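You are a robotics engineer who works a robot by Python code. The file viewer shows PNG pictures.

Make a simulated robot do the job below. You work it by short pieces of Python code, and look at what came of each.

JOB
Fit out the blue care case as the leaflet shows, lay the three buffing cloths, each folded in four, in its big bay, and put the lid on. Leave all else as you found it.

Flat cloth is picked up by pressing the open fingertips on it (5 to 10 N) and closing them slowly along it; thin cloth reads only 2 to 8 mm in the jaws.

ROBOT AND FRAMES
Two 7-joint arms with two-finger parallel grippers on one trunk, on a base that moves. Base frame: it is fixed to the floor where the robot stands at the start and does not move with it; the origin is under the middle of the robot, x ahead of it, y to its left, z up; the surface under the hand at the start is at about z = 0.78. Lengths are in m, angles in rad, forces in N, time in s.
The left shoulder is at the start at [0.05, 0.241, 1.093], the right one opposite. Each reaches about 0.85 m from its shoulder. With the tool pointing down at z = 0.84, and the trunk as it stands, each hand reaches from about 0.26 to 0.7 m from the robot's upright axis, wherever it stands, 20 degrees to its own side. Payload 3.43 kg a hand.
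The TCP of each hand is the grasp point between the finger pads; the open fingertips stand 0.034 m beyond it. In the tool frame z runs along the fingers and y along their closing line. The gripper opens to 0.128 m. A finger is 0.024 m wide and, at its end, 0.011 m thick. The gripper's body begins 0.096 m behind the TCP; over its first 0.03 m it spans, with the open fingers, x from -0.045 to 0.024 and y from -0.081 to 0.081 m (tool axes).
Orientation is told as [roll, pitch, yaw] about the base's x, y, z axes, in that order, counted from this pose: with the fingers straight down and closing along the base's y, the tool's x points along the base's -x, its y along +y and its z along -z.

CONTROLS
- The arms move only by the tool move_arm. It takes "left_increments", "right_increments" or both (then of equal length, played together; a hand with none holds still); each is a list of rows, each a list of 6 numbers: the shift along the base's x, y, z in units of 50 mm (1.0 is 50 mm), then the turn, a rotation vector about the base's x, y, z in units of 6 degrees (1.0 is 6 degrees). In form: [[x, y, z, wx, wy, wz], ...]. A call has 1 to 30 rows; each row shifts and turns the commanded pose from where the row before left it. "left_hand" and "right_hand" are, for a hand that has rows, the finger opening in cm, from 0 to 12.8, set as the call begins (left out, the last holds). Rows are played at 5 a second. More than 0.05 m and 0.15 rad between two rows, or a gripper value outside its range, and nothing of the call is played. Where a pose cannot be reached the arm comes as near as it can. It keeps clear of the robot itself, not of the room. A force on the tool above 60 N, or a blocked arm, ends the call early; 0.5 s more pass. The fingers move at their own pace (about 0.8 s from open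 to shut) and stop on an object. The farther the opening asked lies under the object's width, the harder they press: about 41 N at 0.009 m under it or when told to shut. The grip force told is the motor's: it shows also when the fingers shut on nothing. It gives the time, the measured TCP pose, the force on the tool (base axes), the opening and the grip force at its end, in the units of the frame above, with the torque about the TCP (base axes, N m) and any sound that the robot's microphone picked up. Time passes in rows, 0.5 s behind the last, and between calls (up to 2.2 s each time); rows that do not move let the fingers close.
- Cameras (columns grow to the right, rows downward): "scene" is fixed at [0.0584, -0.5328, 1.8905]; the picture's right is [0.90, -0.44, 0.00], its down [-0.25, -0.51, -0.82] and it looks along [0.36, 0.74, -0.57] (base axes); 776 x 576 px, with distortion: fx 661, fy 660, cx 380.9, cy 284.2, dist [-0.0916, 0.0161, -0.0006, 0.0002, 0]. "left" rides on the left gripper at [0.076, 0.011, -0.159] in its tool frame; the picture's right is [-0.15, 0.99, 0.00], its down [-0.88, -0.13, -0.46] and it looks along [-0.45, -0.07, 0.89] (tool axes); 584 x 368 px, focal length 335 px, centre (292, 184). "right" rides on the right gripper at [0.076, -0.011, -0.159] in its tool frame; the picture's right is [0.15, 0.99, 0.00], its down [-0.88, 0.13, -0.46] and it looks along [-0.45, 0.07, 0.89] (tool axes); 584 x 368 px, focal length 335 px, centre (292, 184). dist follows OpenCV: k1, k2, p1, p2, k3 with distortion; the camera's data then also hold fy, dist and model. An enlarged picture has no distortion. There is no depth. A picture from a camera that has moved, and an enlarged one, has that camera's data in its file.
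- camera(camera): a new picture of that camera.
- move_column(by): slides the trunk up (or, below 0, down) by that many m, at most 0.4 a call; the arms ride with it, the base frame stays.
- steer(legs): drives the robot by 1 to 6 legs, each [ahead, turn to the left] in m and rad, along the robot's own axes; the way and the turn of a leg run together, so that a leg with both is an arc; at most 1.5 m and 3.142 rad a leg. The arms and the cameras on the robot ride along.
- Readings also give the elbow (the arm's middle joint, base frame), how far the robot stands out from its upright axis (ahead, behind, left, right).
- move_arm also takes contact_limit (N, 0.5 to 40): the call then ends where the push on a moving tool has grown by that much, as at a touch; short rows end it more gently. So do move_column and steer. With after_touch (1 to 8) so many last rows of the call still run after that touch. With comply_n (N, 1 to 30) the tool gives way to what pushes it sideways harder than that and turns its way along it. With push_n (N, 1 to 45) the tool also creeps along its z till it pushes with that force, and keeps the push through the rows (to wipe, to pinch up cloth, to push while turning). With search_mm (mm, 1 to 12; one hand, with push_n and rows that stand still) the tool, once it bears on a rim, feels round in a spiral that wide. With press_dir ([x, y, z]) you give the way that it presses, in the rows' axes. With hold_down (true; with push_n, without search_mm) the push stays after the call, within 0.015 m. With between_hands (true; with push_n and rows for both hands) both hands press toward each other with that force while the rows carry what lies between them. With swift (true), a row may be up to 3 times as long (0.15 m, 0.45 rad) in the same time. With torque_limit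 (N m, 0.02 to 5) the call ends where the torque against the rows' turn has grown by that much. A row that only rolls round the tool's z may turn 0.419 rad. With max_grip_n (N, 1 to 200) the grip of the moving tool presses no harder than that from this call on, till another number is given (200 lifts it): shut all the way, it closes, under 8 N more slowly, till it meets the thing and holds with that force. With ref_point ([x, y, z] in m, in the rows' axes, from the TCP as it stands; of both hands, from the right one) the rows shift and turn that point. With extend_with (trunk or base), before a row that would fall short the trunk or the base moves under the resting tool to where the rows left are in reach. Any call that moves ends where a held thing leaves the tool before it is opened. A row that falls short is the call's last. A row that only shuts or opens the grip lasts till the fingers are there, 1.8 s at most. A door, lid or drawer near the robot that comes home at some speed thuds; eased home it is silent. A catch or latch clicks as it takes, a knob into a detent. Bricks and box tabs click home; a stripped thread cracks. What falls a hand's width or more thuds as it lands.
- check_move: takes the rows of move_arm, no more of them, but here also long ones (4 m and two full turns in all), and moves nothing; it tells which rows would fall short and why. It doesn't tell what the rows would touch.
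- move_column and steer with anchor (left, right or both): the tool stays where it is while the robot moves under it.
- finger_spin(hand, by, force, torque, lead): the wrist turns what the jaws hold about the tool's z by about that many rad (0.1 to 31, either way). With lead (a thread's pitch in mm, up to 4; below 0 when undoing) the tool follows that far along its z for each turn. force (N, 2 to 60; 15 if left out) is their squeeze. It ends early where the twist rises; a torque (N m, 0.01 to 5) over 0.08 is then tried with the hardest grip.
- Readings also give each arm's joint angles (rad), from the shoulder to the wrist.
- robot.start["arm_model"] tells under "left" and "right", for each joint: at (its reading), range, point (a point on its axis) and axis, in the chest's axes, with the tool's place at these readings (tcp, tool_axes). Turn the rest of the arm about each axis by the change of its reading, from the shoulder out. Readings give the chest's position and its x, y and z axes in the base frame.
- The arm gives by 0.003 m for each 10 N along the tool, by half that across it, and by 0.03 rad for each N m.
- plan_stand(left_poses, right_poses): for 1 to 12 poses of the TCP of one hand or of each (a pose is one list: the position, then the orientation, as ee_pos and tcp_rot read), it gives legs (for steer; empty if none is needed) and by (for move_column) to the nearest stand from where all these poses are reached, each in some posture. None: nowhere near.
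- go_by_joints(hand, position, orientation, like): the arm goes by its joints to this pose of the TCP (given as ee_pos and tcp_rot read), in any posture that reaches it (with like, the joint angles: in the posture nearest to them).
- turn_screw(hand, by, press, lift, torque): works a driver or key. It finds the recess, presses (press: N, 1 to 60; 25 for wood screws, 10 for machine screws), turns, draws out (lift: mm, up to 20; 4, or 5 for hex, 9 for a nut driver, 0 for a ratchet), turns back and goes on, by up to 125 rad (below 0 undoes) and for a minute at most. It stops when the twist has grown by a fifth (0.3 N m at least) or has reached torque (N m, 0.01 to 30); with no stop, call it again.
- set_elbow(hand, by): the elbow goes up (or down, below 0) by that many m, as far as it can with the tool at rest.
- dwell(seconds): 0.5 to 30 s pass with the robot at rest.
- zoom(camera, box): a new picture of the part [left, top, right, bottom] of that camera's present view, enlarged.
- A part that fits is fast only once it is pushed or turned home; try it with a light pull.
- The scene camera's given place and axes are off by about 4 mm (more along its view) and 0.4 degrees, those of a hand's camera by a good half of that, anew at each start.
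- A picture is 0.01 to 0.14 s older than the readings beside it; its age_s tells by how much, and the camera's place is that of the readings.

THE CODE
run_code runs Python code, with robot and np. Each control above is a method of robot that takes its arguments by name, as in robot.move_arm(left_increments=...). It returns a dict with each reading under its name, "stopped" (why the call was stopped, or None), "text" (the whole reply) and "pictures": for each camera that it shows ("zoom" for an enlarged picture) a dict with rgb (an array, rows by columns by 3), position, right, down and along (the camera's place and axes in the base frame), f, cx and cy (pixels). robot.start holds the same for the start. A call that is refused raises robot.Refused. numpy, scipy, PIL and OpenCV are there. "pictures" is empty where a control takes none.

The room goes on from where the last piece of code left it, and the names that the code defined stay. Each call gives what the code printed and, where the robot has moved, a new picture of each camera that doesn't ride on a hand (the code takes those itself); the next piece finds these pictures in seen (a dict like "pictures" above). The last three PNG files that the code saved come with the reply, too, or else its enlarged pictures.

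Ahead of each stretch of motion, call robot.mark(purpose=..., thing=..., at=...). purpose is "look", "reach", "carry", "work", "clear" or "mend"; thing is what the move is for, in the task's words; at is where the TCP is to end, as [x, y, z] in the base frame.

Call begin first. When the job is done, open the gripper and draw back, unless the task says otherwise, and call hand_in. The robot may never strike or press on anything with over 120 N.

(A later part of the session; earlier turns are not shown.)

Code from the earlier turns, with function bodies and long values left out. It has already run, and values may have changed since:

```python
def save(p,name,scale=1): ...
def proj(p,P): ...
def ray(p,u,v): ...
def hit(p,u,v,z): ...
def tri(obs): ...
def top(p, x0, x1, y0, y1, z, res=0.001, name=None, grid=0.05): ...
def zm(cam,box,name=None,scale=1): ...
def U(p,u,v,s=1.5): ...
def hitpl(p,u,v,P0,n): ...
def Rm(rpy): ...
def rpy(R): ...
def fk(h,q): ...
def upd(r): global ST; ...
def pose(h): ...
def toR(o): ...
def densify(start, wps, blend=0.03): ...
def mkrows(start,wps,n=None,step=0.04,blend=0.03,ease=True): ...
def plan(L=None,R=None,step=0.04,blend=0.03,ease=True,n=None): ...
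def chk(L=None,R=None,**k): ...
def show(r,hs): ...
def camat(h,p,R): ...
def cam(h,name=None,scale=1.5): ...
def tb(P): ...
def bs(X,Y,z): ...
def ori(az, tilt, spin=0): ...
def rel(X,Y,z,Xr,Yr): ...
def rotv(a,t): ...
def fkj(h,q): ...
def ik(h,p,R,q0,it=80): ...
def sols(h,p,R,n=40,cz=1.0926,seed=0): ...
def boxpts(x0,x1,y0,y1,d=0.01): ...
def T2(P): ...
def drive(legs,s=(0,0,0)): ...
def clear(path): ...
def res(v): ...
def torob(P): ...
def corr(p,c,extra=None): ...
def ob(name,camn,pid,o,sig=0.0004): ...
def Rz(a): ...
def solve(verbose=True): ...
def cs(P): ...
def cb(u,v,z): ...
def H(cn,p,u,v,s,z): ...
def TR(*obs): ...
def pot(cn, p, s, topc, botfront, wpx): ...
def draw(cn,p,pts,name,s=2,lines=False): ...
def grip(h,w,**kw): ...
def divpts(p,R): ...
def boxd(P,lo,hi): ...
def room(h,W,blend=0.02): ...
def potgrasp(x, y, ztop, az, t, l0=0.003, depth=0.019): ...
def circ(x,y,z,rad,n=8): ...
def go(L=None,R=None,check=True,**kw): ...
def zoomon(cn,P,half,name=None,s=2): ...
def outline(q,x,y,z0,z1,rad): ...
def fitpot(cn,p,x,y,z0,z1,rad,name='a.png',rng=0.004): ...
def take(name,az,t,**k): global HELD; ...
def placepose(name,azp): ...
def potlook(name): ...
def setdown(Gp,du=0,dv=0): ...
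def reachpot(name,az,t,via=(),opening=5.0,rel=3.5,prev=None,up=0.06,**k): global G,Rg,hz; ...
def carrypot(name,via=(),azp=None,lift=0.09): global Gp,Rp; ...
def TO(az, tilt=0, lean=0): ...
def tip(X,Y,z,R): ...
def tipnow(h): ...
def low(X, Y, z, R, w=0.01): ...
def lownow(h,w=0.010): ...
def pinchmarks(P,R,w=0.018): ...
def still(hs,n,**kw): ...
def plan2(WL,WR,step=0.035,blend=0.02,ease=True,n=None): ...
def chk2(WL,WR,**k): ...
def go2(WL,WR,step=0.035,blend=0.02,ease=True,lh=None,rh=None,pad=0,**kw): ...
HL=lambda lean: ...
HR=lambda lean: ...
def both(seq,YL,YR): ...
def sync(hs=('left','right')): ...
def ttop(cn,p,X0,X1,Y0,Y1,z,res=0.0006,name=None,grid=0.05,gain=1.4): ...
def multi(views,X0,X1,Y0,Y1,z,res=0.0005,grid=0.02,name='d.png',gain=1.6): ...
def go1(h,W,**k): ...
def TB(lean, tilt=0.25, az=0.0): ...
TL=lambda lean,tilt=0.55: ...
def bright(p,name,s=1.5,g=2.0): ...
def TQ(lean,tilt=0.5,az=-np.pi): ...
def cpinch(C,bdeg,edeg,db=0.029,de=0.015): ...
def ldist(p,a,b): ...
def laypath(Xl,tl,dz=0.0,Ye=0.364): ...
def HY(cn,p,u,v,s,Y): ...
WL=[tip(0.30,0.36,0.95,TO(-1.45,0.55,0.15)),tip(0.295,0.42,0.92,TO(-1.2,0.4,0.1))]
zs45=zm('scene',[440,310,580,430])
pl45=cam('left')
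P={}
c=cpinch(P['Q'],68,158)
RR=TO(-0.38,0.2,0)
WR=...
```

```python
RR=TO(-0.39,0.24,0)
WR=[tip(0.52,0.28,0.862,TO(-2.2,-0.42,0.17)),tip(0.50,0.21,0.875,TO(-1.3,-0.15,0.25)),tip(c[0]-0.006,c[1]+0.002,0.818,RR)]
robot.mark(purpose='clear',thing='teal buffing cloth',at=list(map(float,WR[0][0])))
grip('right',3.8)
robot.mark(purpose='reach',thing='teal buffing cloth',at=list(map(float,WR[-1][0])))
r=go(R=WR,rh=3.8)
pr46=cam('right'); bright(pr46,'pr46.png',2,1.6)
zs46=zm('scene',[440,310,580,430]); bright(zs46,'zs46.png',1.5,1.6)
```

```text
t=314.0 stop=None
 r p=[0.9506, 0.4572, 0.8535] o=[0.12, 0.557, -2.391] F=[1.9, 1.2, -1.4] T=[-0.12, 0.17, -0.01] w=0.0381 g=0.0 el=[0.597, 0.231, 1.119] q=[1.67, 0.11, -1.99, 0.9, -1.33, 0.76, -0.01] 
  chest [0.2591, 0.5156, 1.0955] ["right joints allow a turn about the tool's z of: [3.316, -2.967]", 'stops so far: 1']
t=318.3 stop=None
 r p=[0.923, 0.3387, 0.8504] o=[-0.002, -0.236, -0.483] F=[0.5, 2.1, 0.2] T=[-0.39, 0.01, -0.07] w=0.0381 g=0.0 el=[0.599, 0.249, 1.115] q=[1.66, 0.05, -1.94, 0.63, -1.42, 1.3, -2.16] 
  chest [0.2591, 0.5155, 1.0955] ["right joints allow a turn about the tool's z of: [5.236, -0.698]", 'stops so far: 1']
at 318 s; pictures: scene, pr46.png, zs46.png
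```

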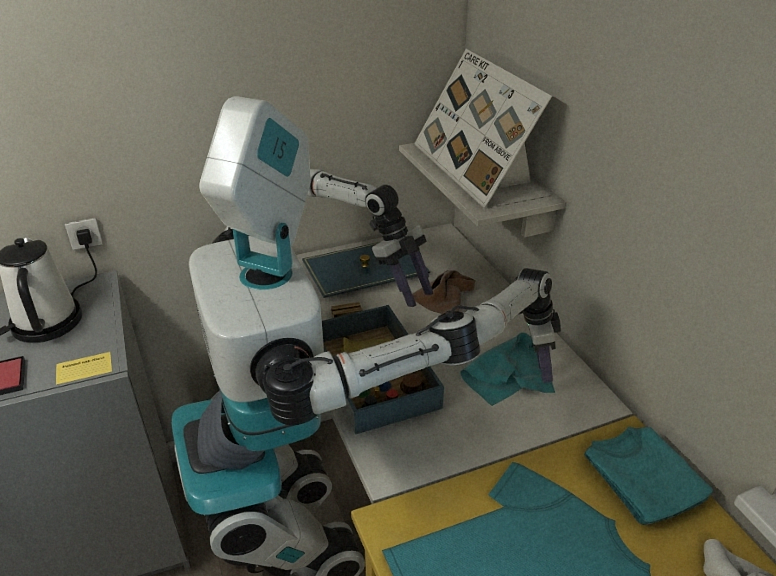

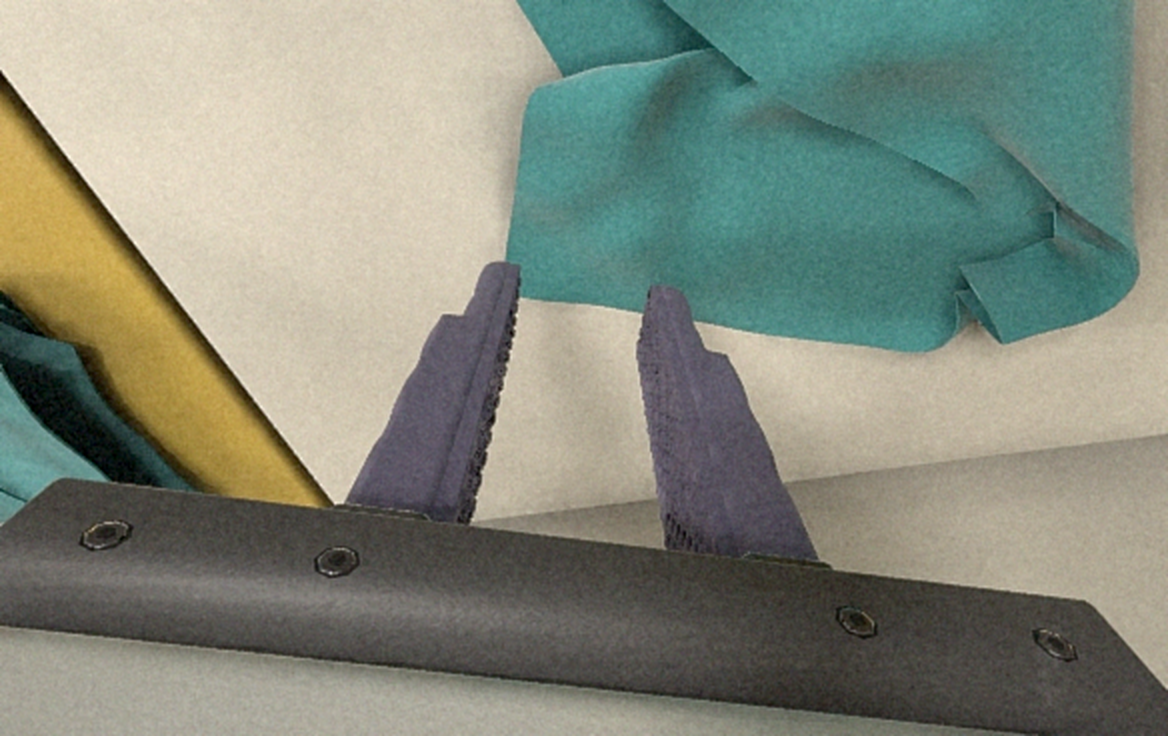

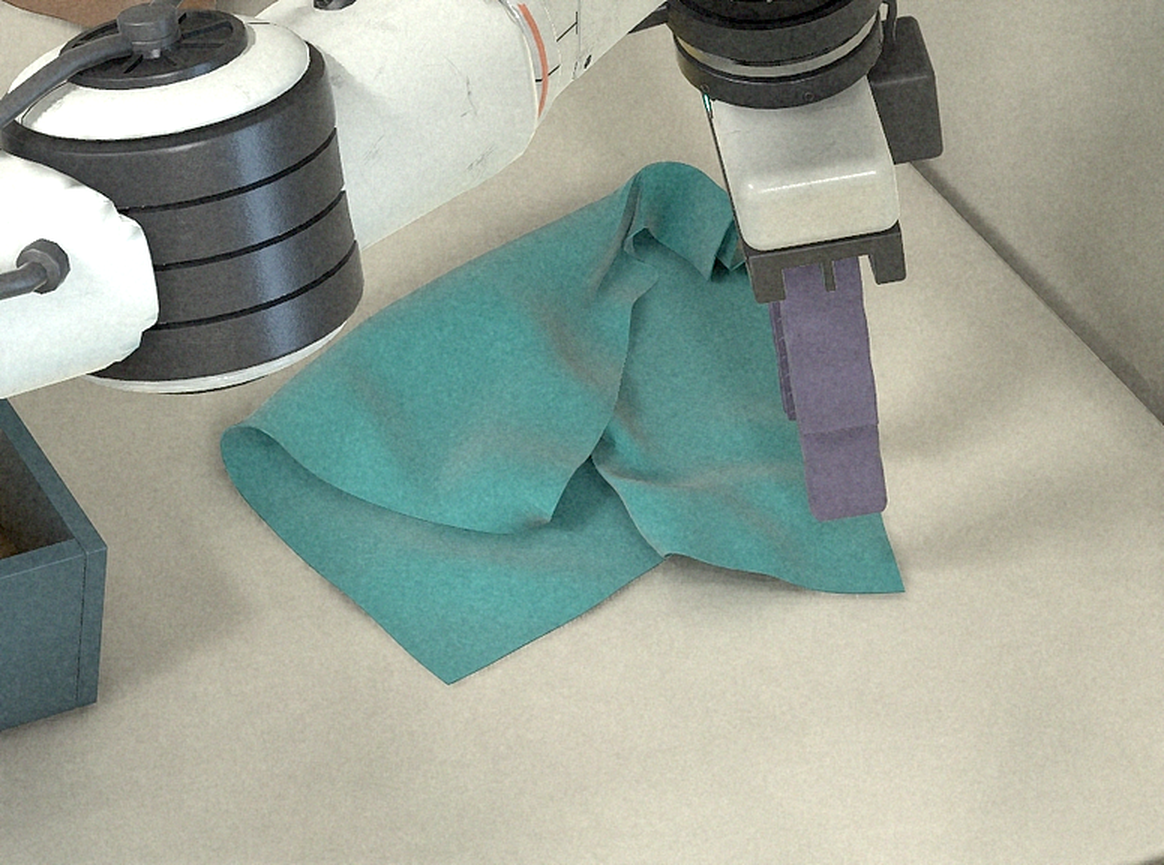

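```python
def corner(cn,p,s,epts,bpts,z=0.781):
    E=[tb(H(cn,p,u,v,s,z))[:2] for u,v in epts]; B=[tb(H(cn,p,u,v,s,z))[:2] for u,v in bpts]
    de=E[1]-E[0]; db=B[1]-B[0]
    t=np.linalg.solve(np.c_[de,-db],B[0]-E[0]); C=E[0]+t[0]*de
    return C,float(np.degrees(np.arctan2(db[1],db[0]))),float(np.degrees(np.arctan2(de[1],de[0])))
C,bd,ed=corner('right',pr46,2,[(507,258),(514,205)],[(525,298),(720,327)]); print(C,bd,ed)
c=cpinch(C,bd,bd+90,0.029,0.014); print(c)
RR=TO(np.radians(bd-90),0.24,0)
W=[tip(c[0],c[1],0.7858,RR)]
robot.mark(purpose='reach',thing='teal buffing cloth',at=list(map(float,W[-1][0])))
r=go(R=W,step=0.02)
robot.mark(purpose='work',thing='teal buffing cloth',at=list(map(float,W[-1][0])))
r=still(['right'],4,push_n=7,press_dir=[0,0,-1])
r=still(['right'],7,push_n=7,press_dir=[0,0,-1],right_hand=0,max_grip_n=7.5)
pr47=cam('right'); bright(pr47,'pr47.png',2,1.6)
zs47=zm('scene',[440,310,580,430]); bright(zs47,'zs47.png',1.5,1.6)
```

```text
[0.5223 0.1268] 66.95678929215875 155.07445348856837
[0.5207 0.159 ]
t=319.3 stop=None
 r p=[0.9331, 0.3357, 0.8185] o=[-0.002, -0.234, -0.49] F=[1.0, 1.4, -0.6] T=[-0.43, 0.18, 0.0] w=0.0381 g=0.0 el=[0.6, 0.274, 1.088] q=[1.57, -0.03, -1.94, 0.44, -1.42, 1.27, -2.25] 
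  chest [0.2591, 0.5156, 1.0955] ["right joints allow a turn about the tool's z of: [5.236, -0.698]", 'stops so far: 1']
t=320.3 stop=None
 r p=[0.9336, 0.3357, 0.8172] o=[-0.002, -0.239, -0.492] F=[-1.3, 0.7, 7.1] T=[-0.25, 0.08, -0.01] w=0.0381 g=0.0 el=[0.6, 0.275, 1.086] q=[1.56, -0.03, -1.94, 0.43, -1.43, 1.26, -2.25] 
  chest [0.2583, 0.5158, 1.0955] ["right joints allow a turn about the tool's z of: [5.236, -0.698]", 'stops so far: 1']
{'right': array([0.5124, 0.1626, 0.7818])}
t=324.8 stop=None
 r p=[0.934, 0.3361, 0.8172] o=[0.007, -0.241, -0.496] F=[1.2, 1.4, 5.9] T=[-0.18, -0.11, -0.09] w=0.0022 g=9.6 el=[0.6, 0.272, 1.087] q=[1.57, -0.02, -1.94, 0.45, -1.43, 1.25, -2.23] 
  chest [0.2585, 0.5158, 1.0955] ["right joints allow a turn about the tool's z of: [5.236, -0.698]", 'stops so far: 1']
{'right': array([0.513 , 0.1633, 0.7818])}
at 325 s; pictures: scene, pr47.png, zs47.png
```

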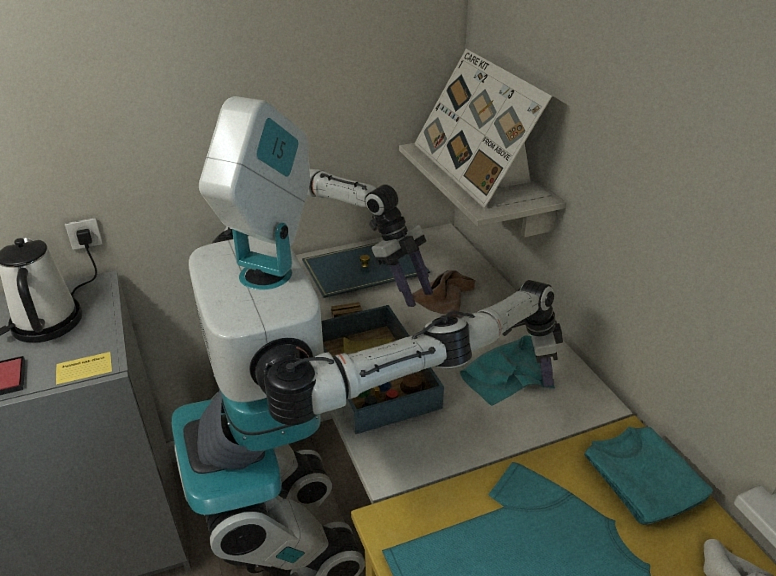

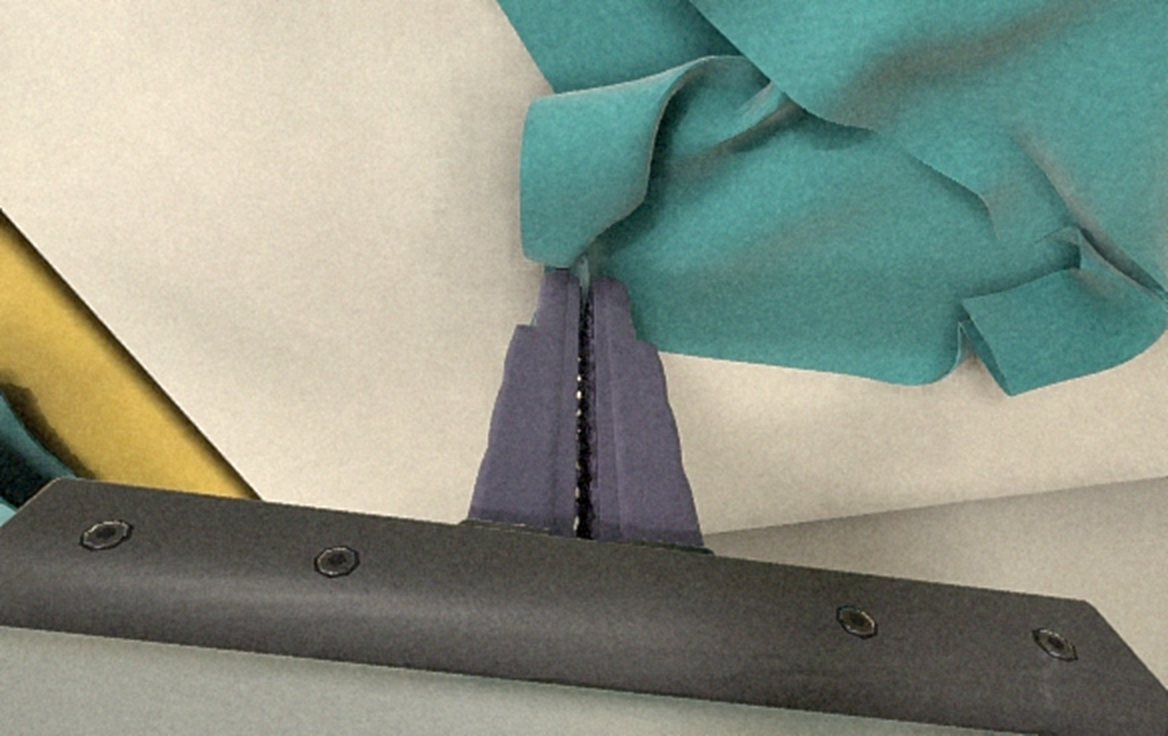

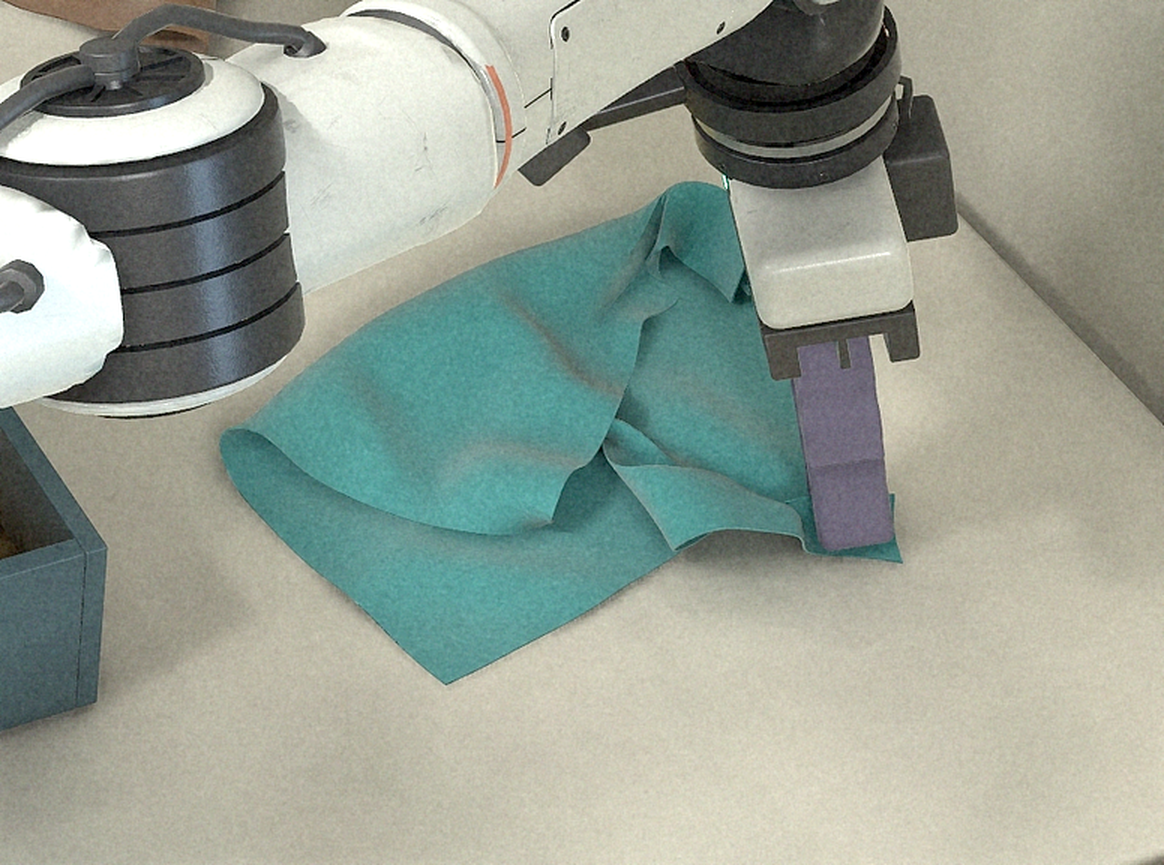

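```python
c=cpinch(P['D'],102.7,12.7,0.029,0.014); print(c)
RL=TO(np.radians(12.7),0.15,0)
WR=[tip(0.52,0.155,0.81,TO(-0.55,0.1,0.15)),tip(0.517,0.12,0.84,TO(-1.1,-0.5,0.5))]
WL=[tip(0.32,0.36,0.90,TO(-0.7,0.3,0.05)),tip(0.345,0.26,0.875,TO(-0.05,0.2,0)),tip(c[0]-0.005,c[1],0.82,RL)]
print(chk(L=WL+[tip(c[0],c[1],0.78,RL)],R=WR))
robot.mark(purpose='reach',thing='teal buffing cloth',at=list(map(float,WL[-1][0])))
r=go(L=WL,R=WR,lh=3.8,rh=0,max_grip_n=30)
sync(['right'])
pl48=cam('left'); bright(pl48,'pl48.png',2,1.6)
```

```text
[0.3657 0.1765]
every row is in reach
t=328.0 stop=None
 l p=[0.7763, 0.3623, 0.8533] o=[0.01, -0.143, 0.14] F=[-0.2, 3.7, -2.2] T=[-0.65, 0.05, 0.09] w=0.0375 g=0.1 el=[0.611, 0.624, 1.114] q=[1.65, -0.28, -1.76, 0.83, 1.62, -1.44, 1.34]
 r p=[0.9227, 0.2795, 0.8653] o=[0.452, 0.234, -1.023] F=[1.0, 1.5, -3.0] T=[-0.06, -0.08, 0.11] w=0.002 g=23.2 el=[0.566, 0.129, 1.093] q=[1.57, 0.46, -1.67, 0.8, -1.14, 1.14, -1.91] 
  chest [0.2591, 0.5154, 1.0961] ["left joints allow a turn about the tool's z of: [4.189, -1.571]", "right joints allow a turn about the tool's z of: [5.061, -1.047]", 'stops so far: 1']
at 328 s; pictures: scene, pl48.png
```

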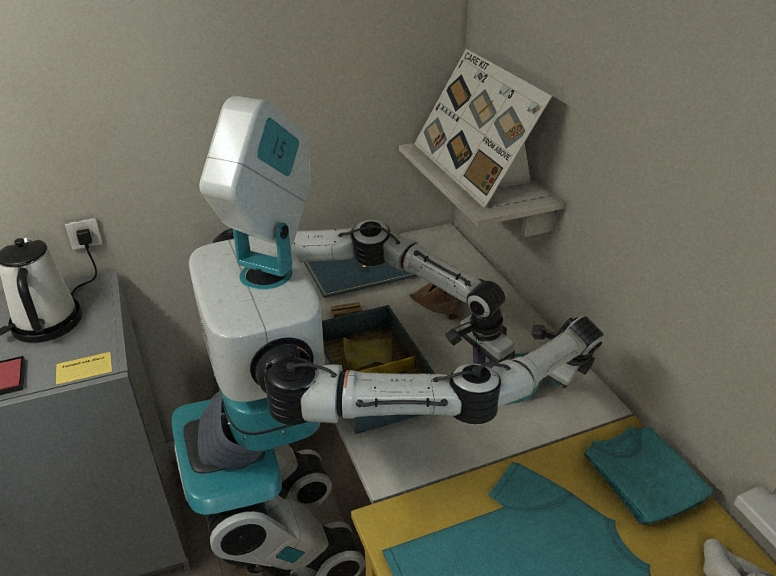

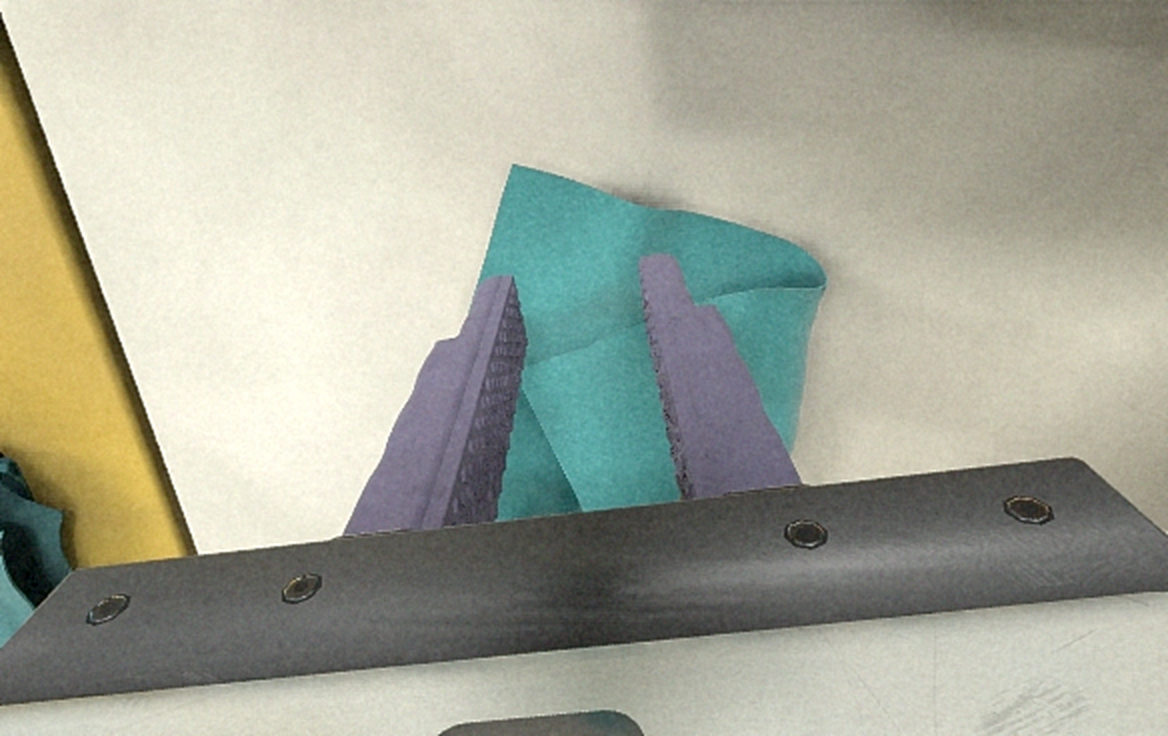

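```python
C,bd,ed=corner('left',pl48,2,[(512,166),(482,272)],[(513,164),(690,212)]); print(C,bd,ed)
print('flap edge',[np.round(tb(H('left',pl48,u,v,2,0.795)),3) for u,v in [(530,362),(640,322),(720,296)]])
c=cpinch(C,bd,ed,0.029,0.014); print(c, np.linalg.norm(np.r_[c,0.78]-tipnow('right')))
RL=TO(np.radians((bd-90+ed)/2),0.14,0)
W=[tip(c[0]-0.002,c[1],0.805,RL),tip(c[0],c[1],0.785,RL)]
print(chk(L=W))
```

```text
[0.3307 0.1517] 78.92410460616094 -13.914276770749387
flap edge [array([0.4  , 0.161, 0.795]), array([0.38 , 0.2  , 0.795]), array([0.367, 0.227, 0.795])]
[0.3498 0.1768] 0.1840688276787707
every row is in reach
at 328 s; pictures: scene
```

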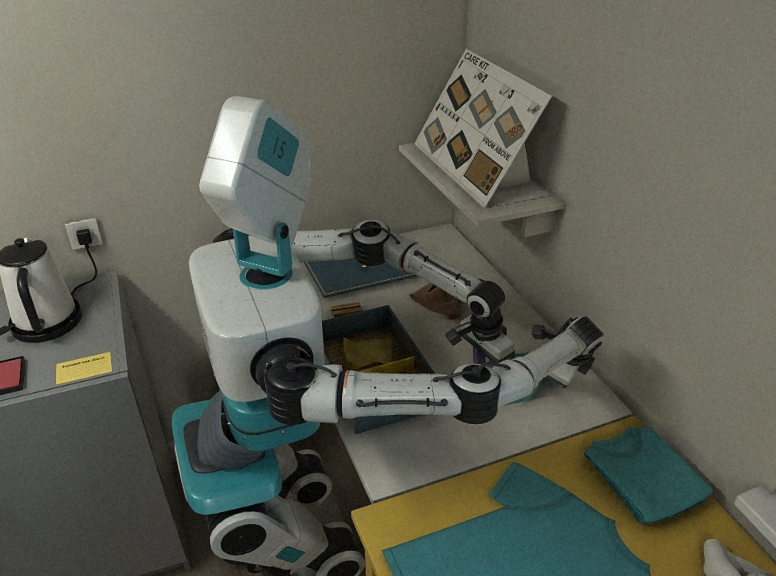

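```python
robot.mark(purpose='reach',thing='teal buffing cloth',at=list(map(float,W[-1][0])))
r=go(L=W,step=0.02,blend=0.008)
robot.mark(purpose='work',thing='teal buffing cloth',at=list(map(float,W[-1][0])))
r=still(['left'],4,push_n=7,press_dir=[0,0,-1])
r=still(['left'],7,push_n=7,press_dir=[0,0,-1],left_hand=0,max_grip_n=7.5)
pl49=cam('left'); bright(pl49,'pl49.png',2,1.6)
WL=[tip(0.348,0.182,0.83,TO(-0.27,0.12,0)),tip(0.33,0.235,0.93,TO(-0.8,0.0,0.12)),tip(0.315,0.30,1.0,HL(0.25)),tip(0.31,0.325,1.025,HL(0.3))]
WR=[tip(0.51,0.10,0.87,TO(-1.12,-0.48,0.48)),tip(0.45,0.075,0.945,TO(-1.25,-0.42,0.4)),tip(0.355,0.097,1.005,HR(0.3)),tip(0.31,0.113,1.025,HR(0.3))]
print(chk2(WL,WR))
```

```text
t=330.4 stop=None
 l p=[0.7664, 0.3653, 0.8182] o=[0.004, -0.143, -0.305] F=[-1.5, 1.9, -1.0] T=[-0.24, -0.25, 0.03] w=0.0375 g=0.1 el=[0.621, 0.649, 1.098] q=[1.6, -0.19, -1.78, 0.99, 1.59, -1.33, 0.97] 
  chest [0.2591, 0.5156, 1.0954] ["left joints allow a turn about the tool's z of: [3.84, -1.92]", 'stops so far: 1']
t=331.4 stop=None
 l p=[0.7665, 0.3654, 0.8163] o=[0.003, -0.145, -0.304] F=[-2.7, 2.3, 8.6] T=[-0.16, -0.18, 0.12] w=0.0375 g=0.1 el=[0.621, 0.649, 1.097] q=[1.59, -0.19, -1.78, 0.98, 1.58, -1.32, 0.97] 
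  chest [0.2584, 0.5159, 1.0955] ["left joints allow a turn about the tool's z of: [3.84, -1.92]", 'stops so far: 1']
{'left': array([0.3404, 0.1781, 0.7813])}
t=335.8 stop=None
 l p=[0.7672, 0.3657, 0.8164] o=[0.004, -0.147, -0.3] F=[-0.2, 1.7, 7.3] T=[-0.11, -0.07, 0.02] w=0.0025 g=7.2 el=[0.622, 0.65, 1.096] q=[1.59, -0.19, -1.78, 0.99, 1.58, -1.32, 0.97] 
  chest [0.2585, 0.5158, 1.0954] ["left joints allow a turn about the tool's z of: [3.84, -1.92]", 'stops so far: 1']
{'left': array([0.341 , 0.1785, 0.7813])}
every row is in reach {} tip dist 0.183..0.212 end 0.212
True
at 336 s; pictures: scene, pl49.png
```

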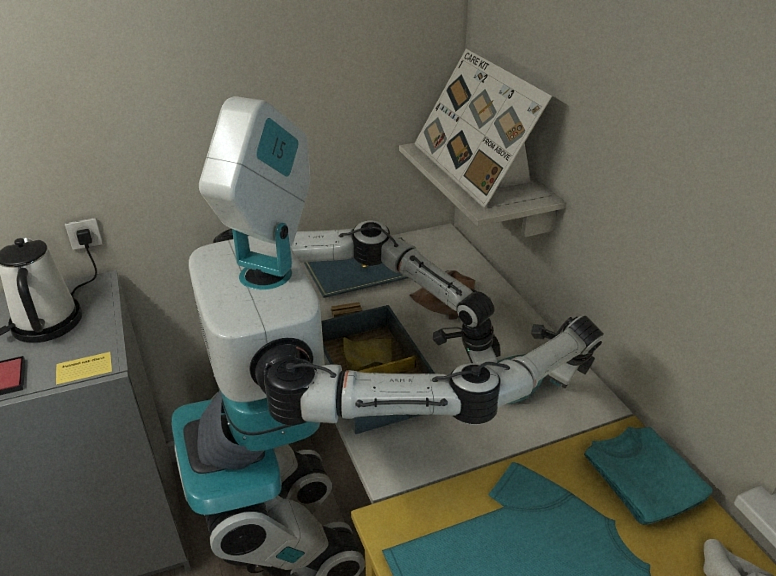

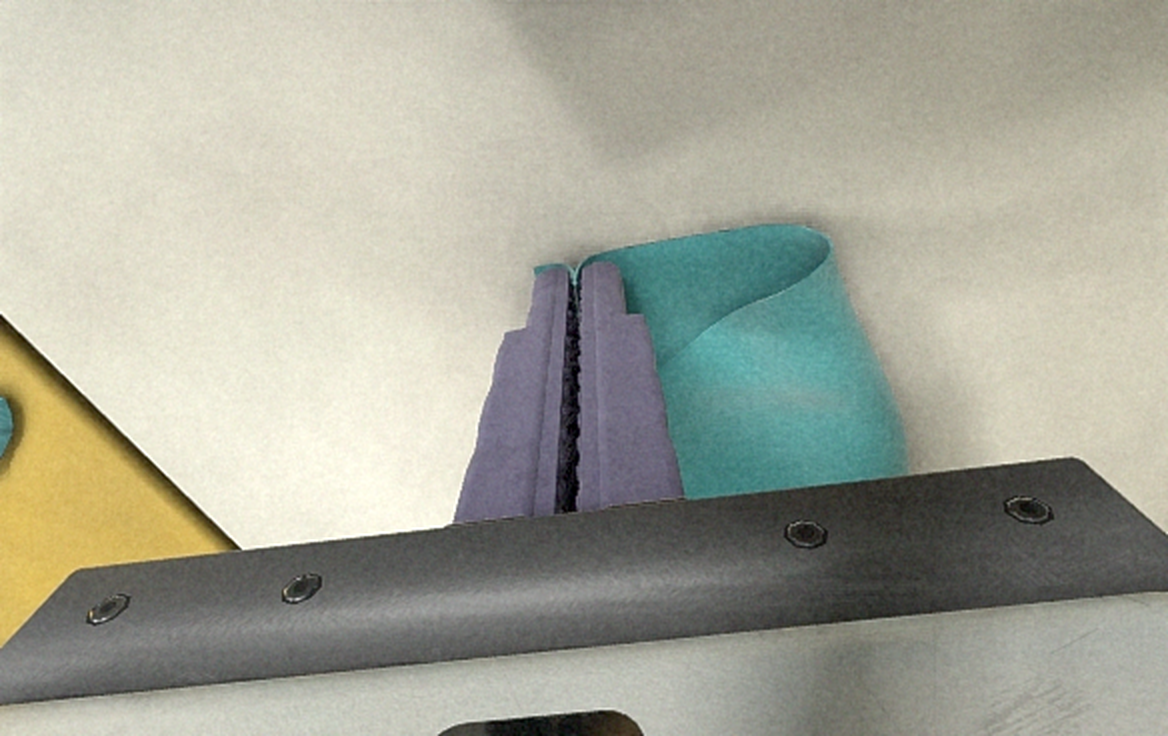

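```python
robot.mark(purpose='work',thing='teal buffing cloth',at=list(map(float,WL[-1][0])))
r=go2(WL,WR,lh=0,rh=0,max_grip_n=30,step=0.028)
sync()
zs50=zm('scene',[400,250,560,430]); bright(zs50,'zs50.png',1.5,1.6)
pl50=cam('left'); bright(pl50,'pl50.png',1.5,1.6)
pr50=cam('right'); bright(pr50,'pr50.png',1.5,1.6)
```

```text
every row is in reach {} tip dist 0.183..0.212 end 0.212
t=340.3 stop=None
 l p=[0.734, 0.5066, 1.0517] o=[0.316, 0.283, -1.569] F=[0.5, 1.6, -0.4] T=[-0.25, 0.04, -0.01] w=0.0022 g=23.5 el=[0.59, 0.736, 1.263] q=[2.15, 0.08, -1.73, 1.44, 1.79, -1.76, -0.26]
 r p=[0.7163, 0.2936, 1.0556] o=[0.318, 0.347, -1.55] F=[2.3, 1.9, -1.7] T=[-0.23, 0.25, 0.11] w=0.002 g=24.1 el=[0.434, 0.014, 1.192] q=[2.11, 0.97, -1.7, 1.86, -1.18, 1.33, -0.71] 
  chest [0.2592, 0.5156, 1.0959] ["left joints allow a turn about the tool's z of: [2.618, -3.491]", "right joints allow a turn about the tool's z of: [4.014, -2.269]", 'stops so far: 1']
{'left': array([0.31  , 0.3248, 1.0207]), 'right': array([0.3105, 0.1132, 1.0252])}
at 341 s; pictures: scene, zs50.png, pl50.png, pr50.png
```

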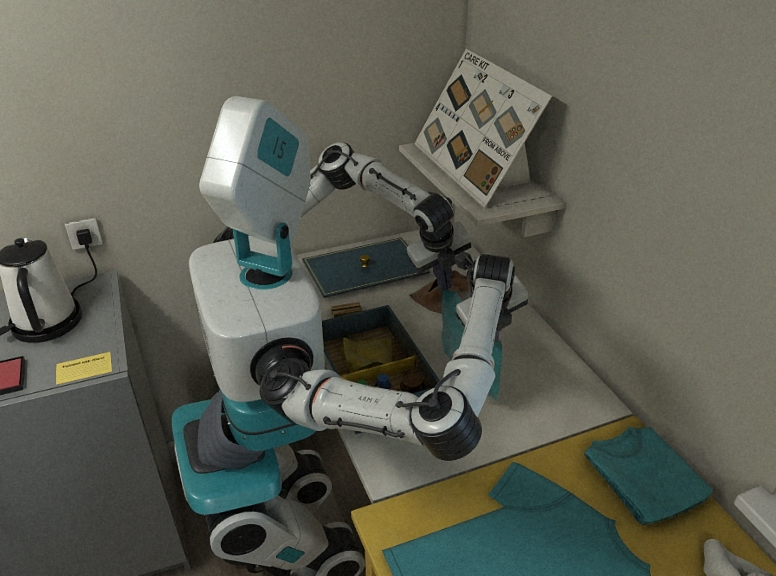

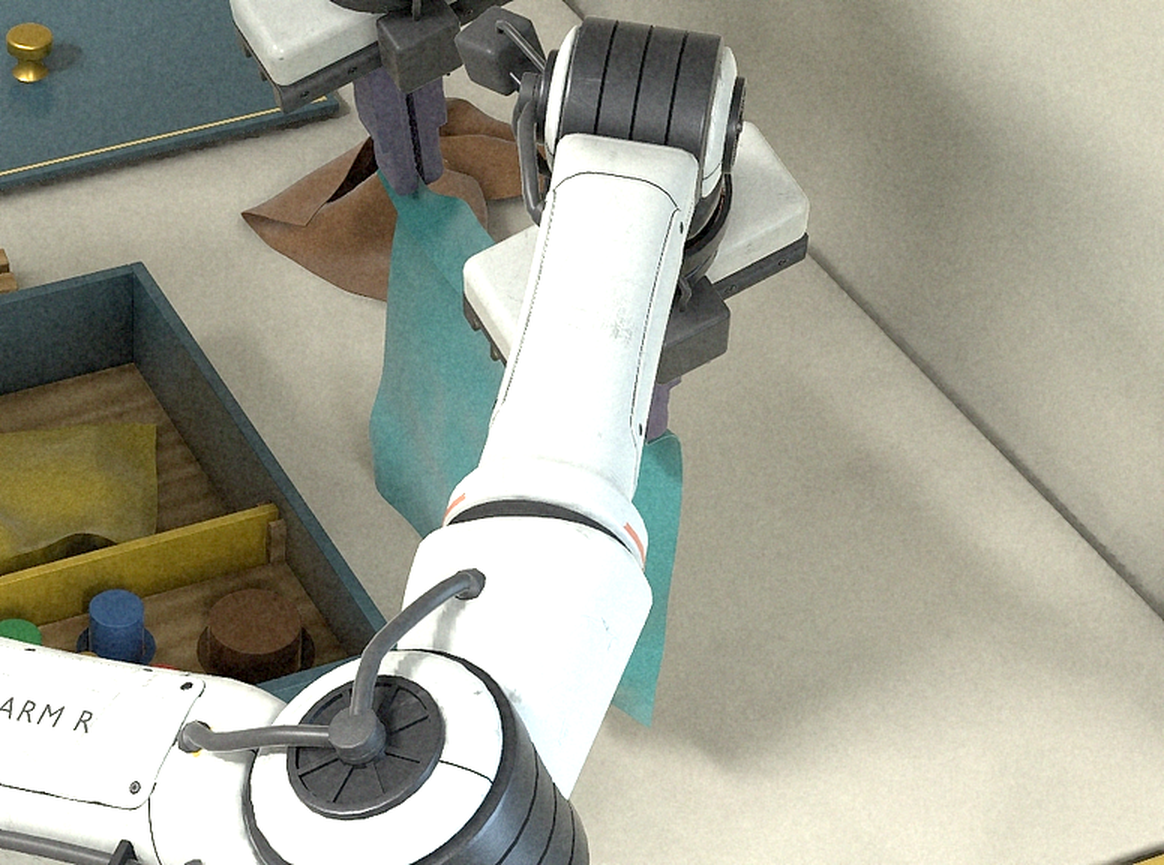

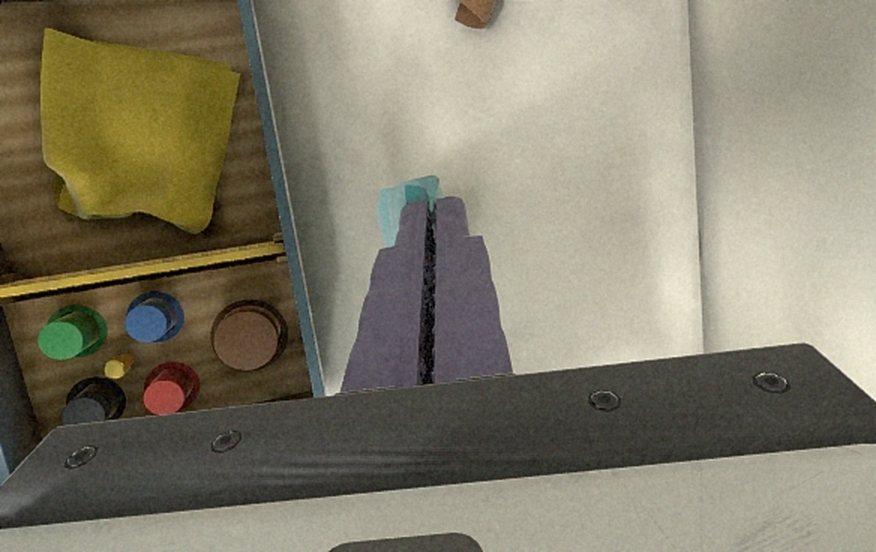

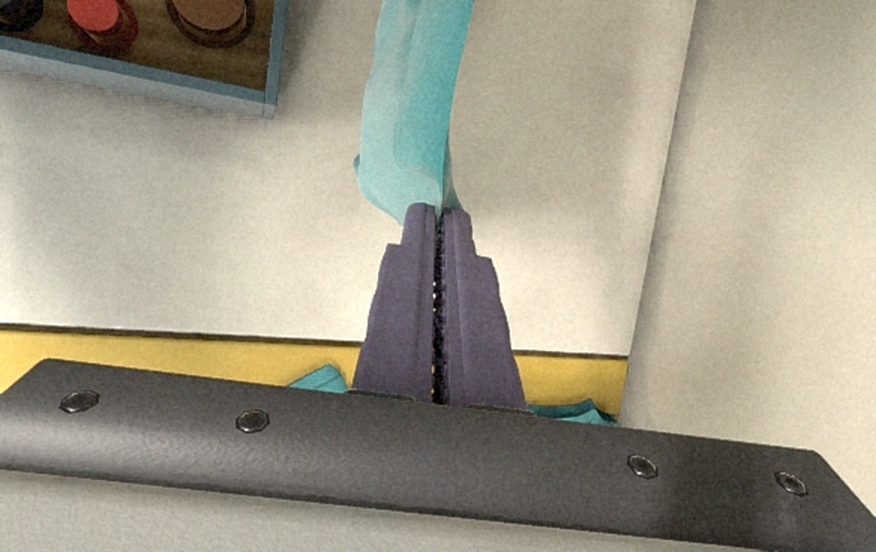

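```python
WL,WR=both([(0.318,0.99,.35),(0.36,0.963,.42),(0.42,0.92,.5),(0.48,0.865,.58)],0.325,0.113)
robot.mark(purpose='work',thing='teal buffing cloth',at=list(map(float,WL[-1][0])))
r=go2(WL,WR,step=0.018)
zs51=zm('scene',[420,290,580,440]); bright(zs51,'zs51.png',1.5,1.6)
pl51=cam('left'); bright(pl51,'pl51.png',2,1.6)
pr51=cam('right'); bright(pr51,'pr51.png',2,1.6)
```

```text
every row is in reach {} tip dist 0.212..0.212 end 0.212
t=345.0 stop=None
 l p=[0.895, 0.4917, 0.8928] o=[0.602, 0.251, -1.489] F=[-1.7, 3.0, -0.3] T=[-0.48, -0.08, -0.27] w=0.0022 g=24.0 el=[0.625, 0.687, 1.159] q=[1.8, -0.08, -2.02, 1.09, 1.34, -1.33, -0.26]
 r p=[0.8781, 0.2797, 0.8914] o=[0.608, 0.3, -1.461] F=[0.5, 2.4, -2.5] T=[-0.35, -0.25, -0.18] w=0.0022 g=23.9 el=[0.502, 0.047, 1.126] q=[1.73, 0.79, -1.86, 1.54, -1.58, 0.74, -0.88] 
  chest [0.259, 0.5156, 1.0959] ["left joints allow a turn about the tool's z of: [2.618, -3.316]", "right joints allow a turn about the tool's z of: [3.84, -2.094]", 'stops so far: 1']
{'left': array([0.4798, 0.3241, 0.8657]), 'right': array([0.481 , 0.1132, 0.8647])}
at 345 s; pictures: scene, zs51.png, pl51.png, pr51.png
```

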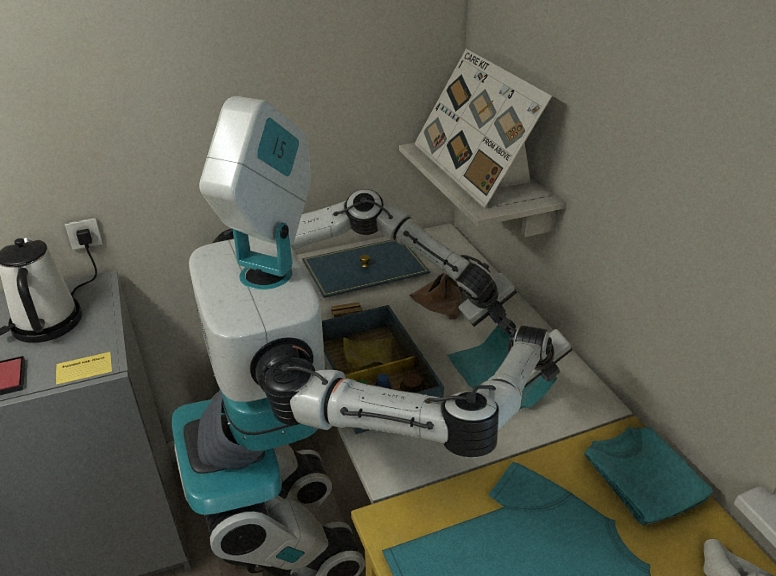

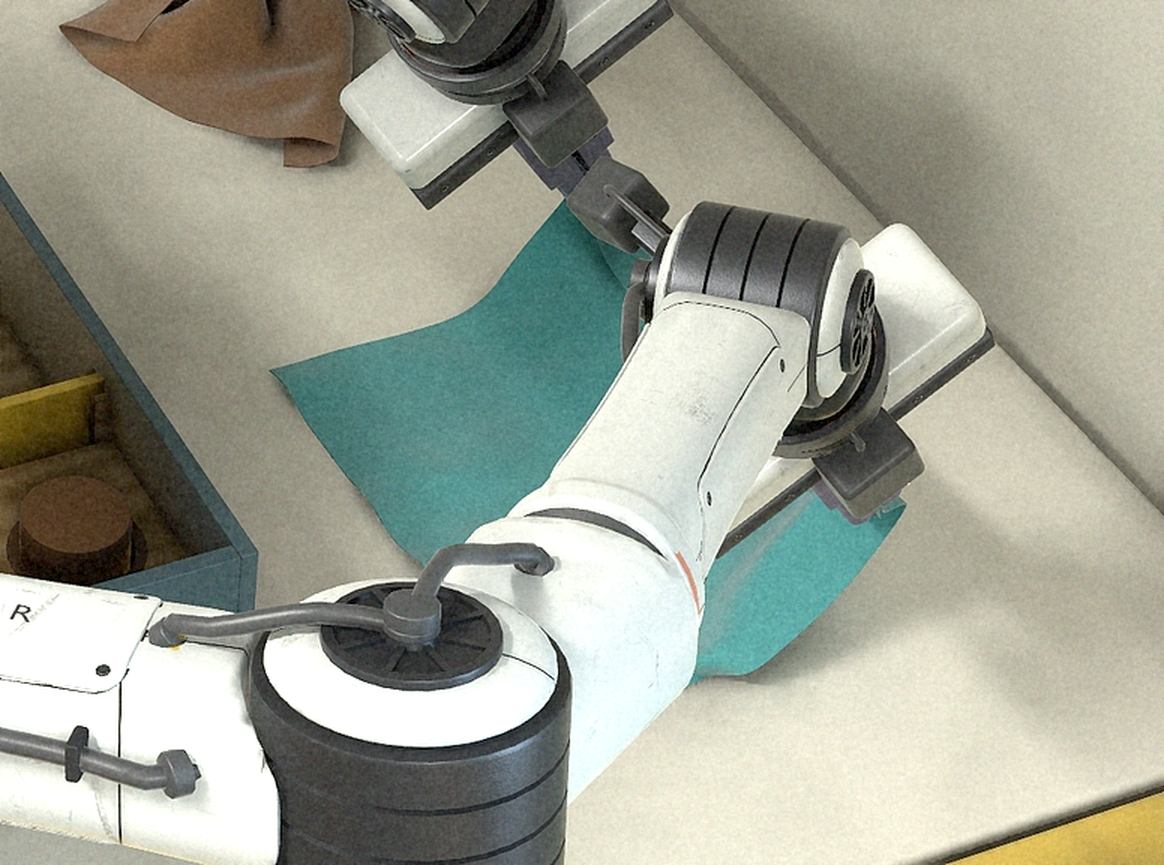

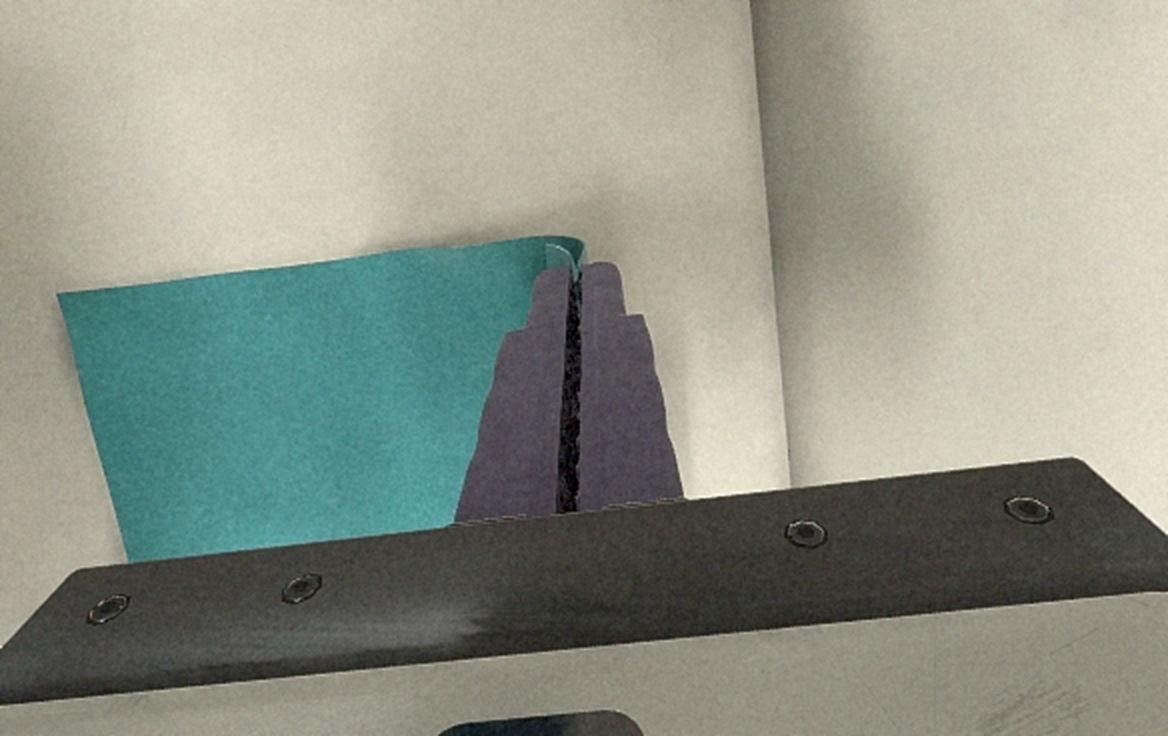

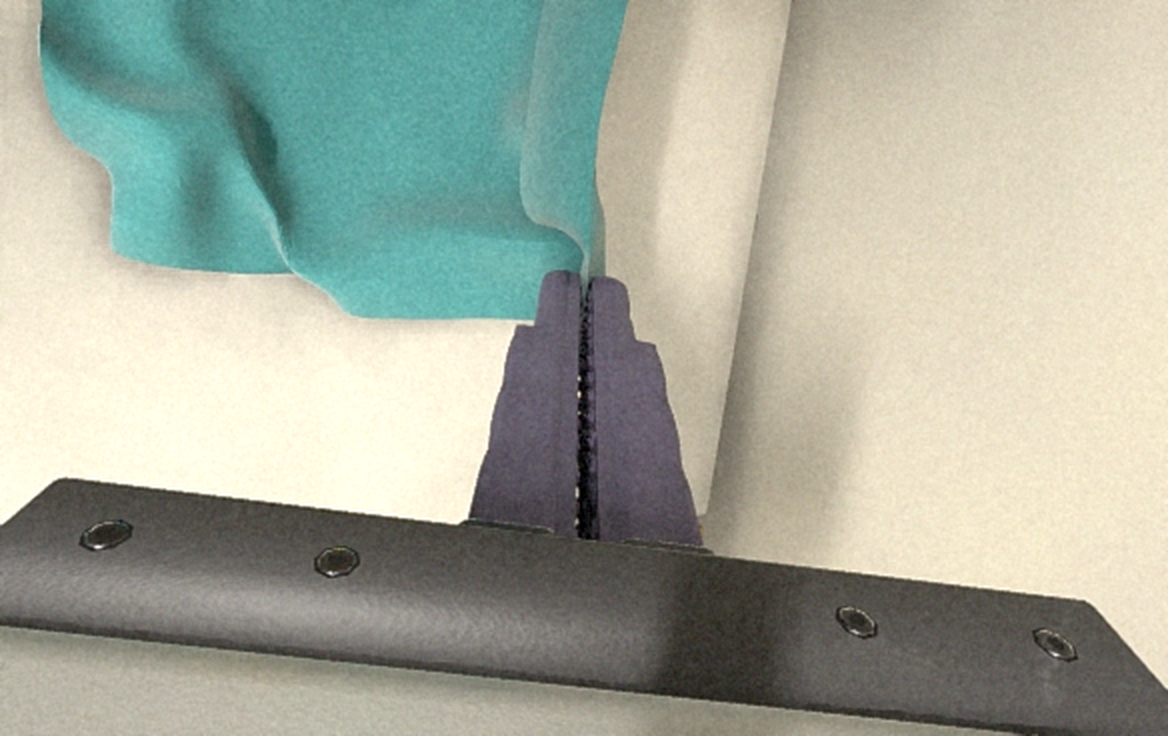

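```python
zr51=zm('right',[0,0,250,180]); bright(zr51,'zr51.png',2,1.2)
for (u,v) in [(40,20),(45,95),(105,165),(113,250),(200,272),(290,272),(355,317),(450,320)]: print('r',np.round(tb(H('right',pr51,u,v,2,0.783)),4))
for (u,v) in [(57,294),(128,560),(300,262)]: print('l',np.round(tb(H('left',pl51,u,v,2,0.781)),4))
for (u,v) in [(271,370),(370,505),(420,565)]: print('s',np.round(tb(H('scene',zs51,u,v,1.5,0.781)),4))
```

```text
r [0.346  0.1732 0.783 ]
r [0.3478 0.1537 0.783 ]
r [0.3622 0.1376 0.783 ]
r [0.3653 0.1131 0.783 ]
r [0.3886 0.1095 0.783 ]
r [0.4157 0.113  0.783 ]
r [0.4395 0.0994 0.783 ]
r [0.4776 0.1016 0.783 ]
l [0.3412 0.3489 0.781 ]
l [0.3411 0.2593 0.781 ]
l [0.4134 0.35   0.781 ]
s [0.3392 0.3474 0.781 ]
s [0.3398 0.2527 0.781 ]
s [0.3424 0.2122 0.781 ]
at 345 s; pictures: zr51.png
```

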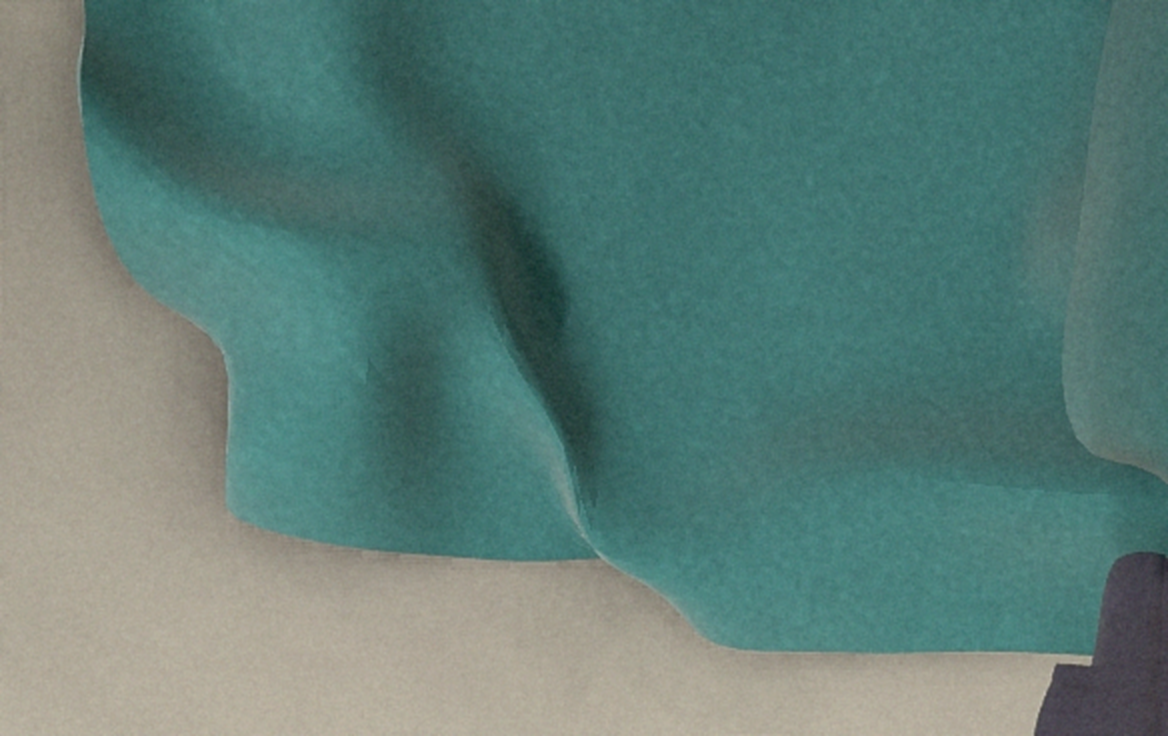

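```python
WL,WR=both([(0.535,0.868,.68)],0.325,0.113)
robot.mark(purpose='work',thing='teal buffing cloth',at=list(map(float,WL[-1][0])))
r=go2(WL,WR,step=0.018)
pl52=cam('left'); bright(pl52,'pl52.png',1.5,1.6)
pr52=cam('right'); bright(pr52,'pr52.png',2,1.6)
zs52=zm('scene',[420,290,580,440]); bright(zs52,'zs52.png',1.5,1.6)
```

```text
every row is in reach {} tip dist 0.212..0.212 end 0.212
t=346.5 stop=None
 l p=[0.9474, 0.4877, 0.8932] o=[0.705, 0.234, -1.468] F=[-1.2, 2.9, -1.7] T=[-0.28, -0.33, -0.31] w=0.0022 g=23.9 el=[0.624, 0.665, 1.135] q=[1.73, -0.14, -2.04, 0.86, 1.26, -1.24, -0.33]
 r p=[0.9302, 0.275, 0.8925] o=[0.714, 0.276, -1.426] F=[-0.1, 2.7, -3.9] T=[-0.17, -0.43, -0.23] w=0.0022 g=24.3 el=[0.522, 0.066, 1.114] q=[1.66, 0.7, -1.82, 1.36, -1.58, 0.65, -0.99] 
  chest [0.2592, 0.5156, 1.0959] ["left joints allow a turn about the tool's z of: [2.618, -3.491]", "right joints allow a turn about the tool's z of: [4.014, -1.92]", 'stops so far: 1']
{'left': array([0.535 , 0.3246, 0.868 ]), 'right': array([0.5359, 0.1131, 0.8678])}
at 346 s; pictures: scene, pl52.png, pr52.png, zs52.png
```

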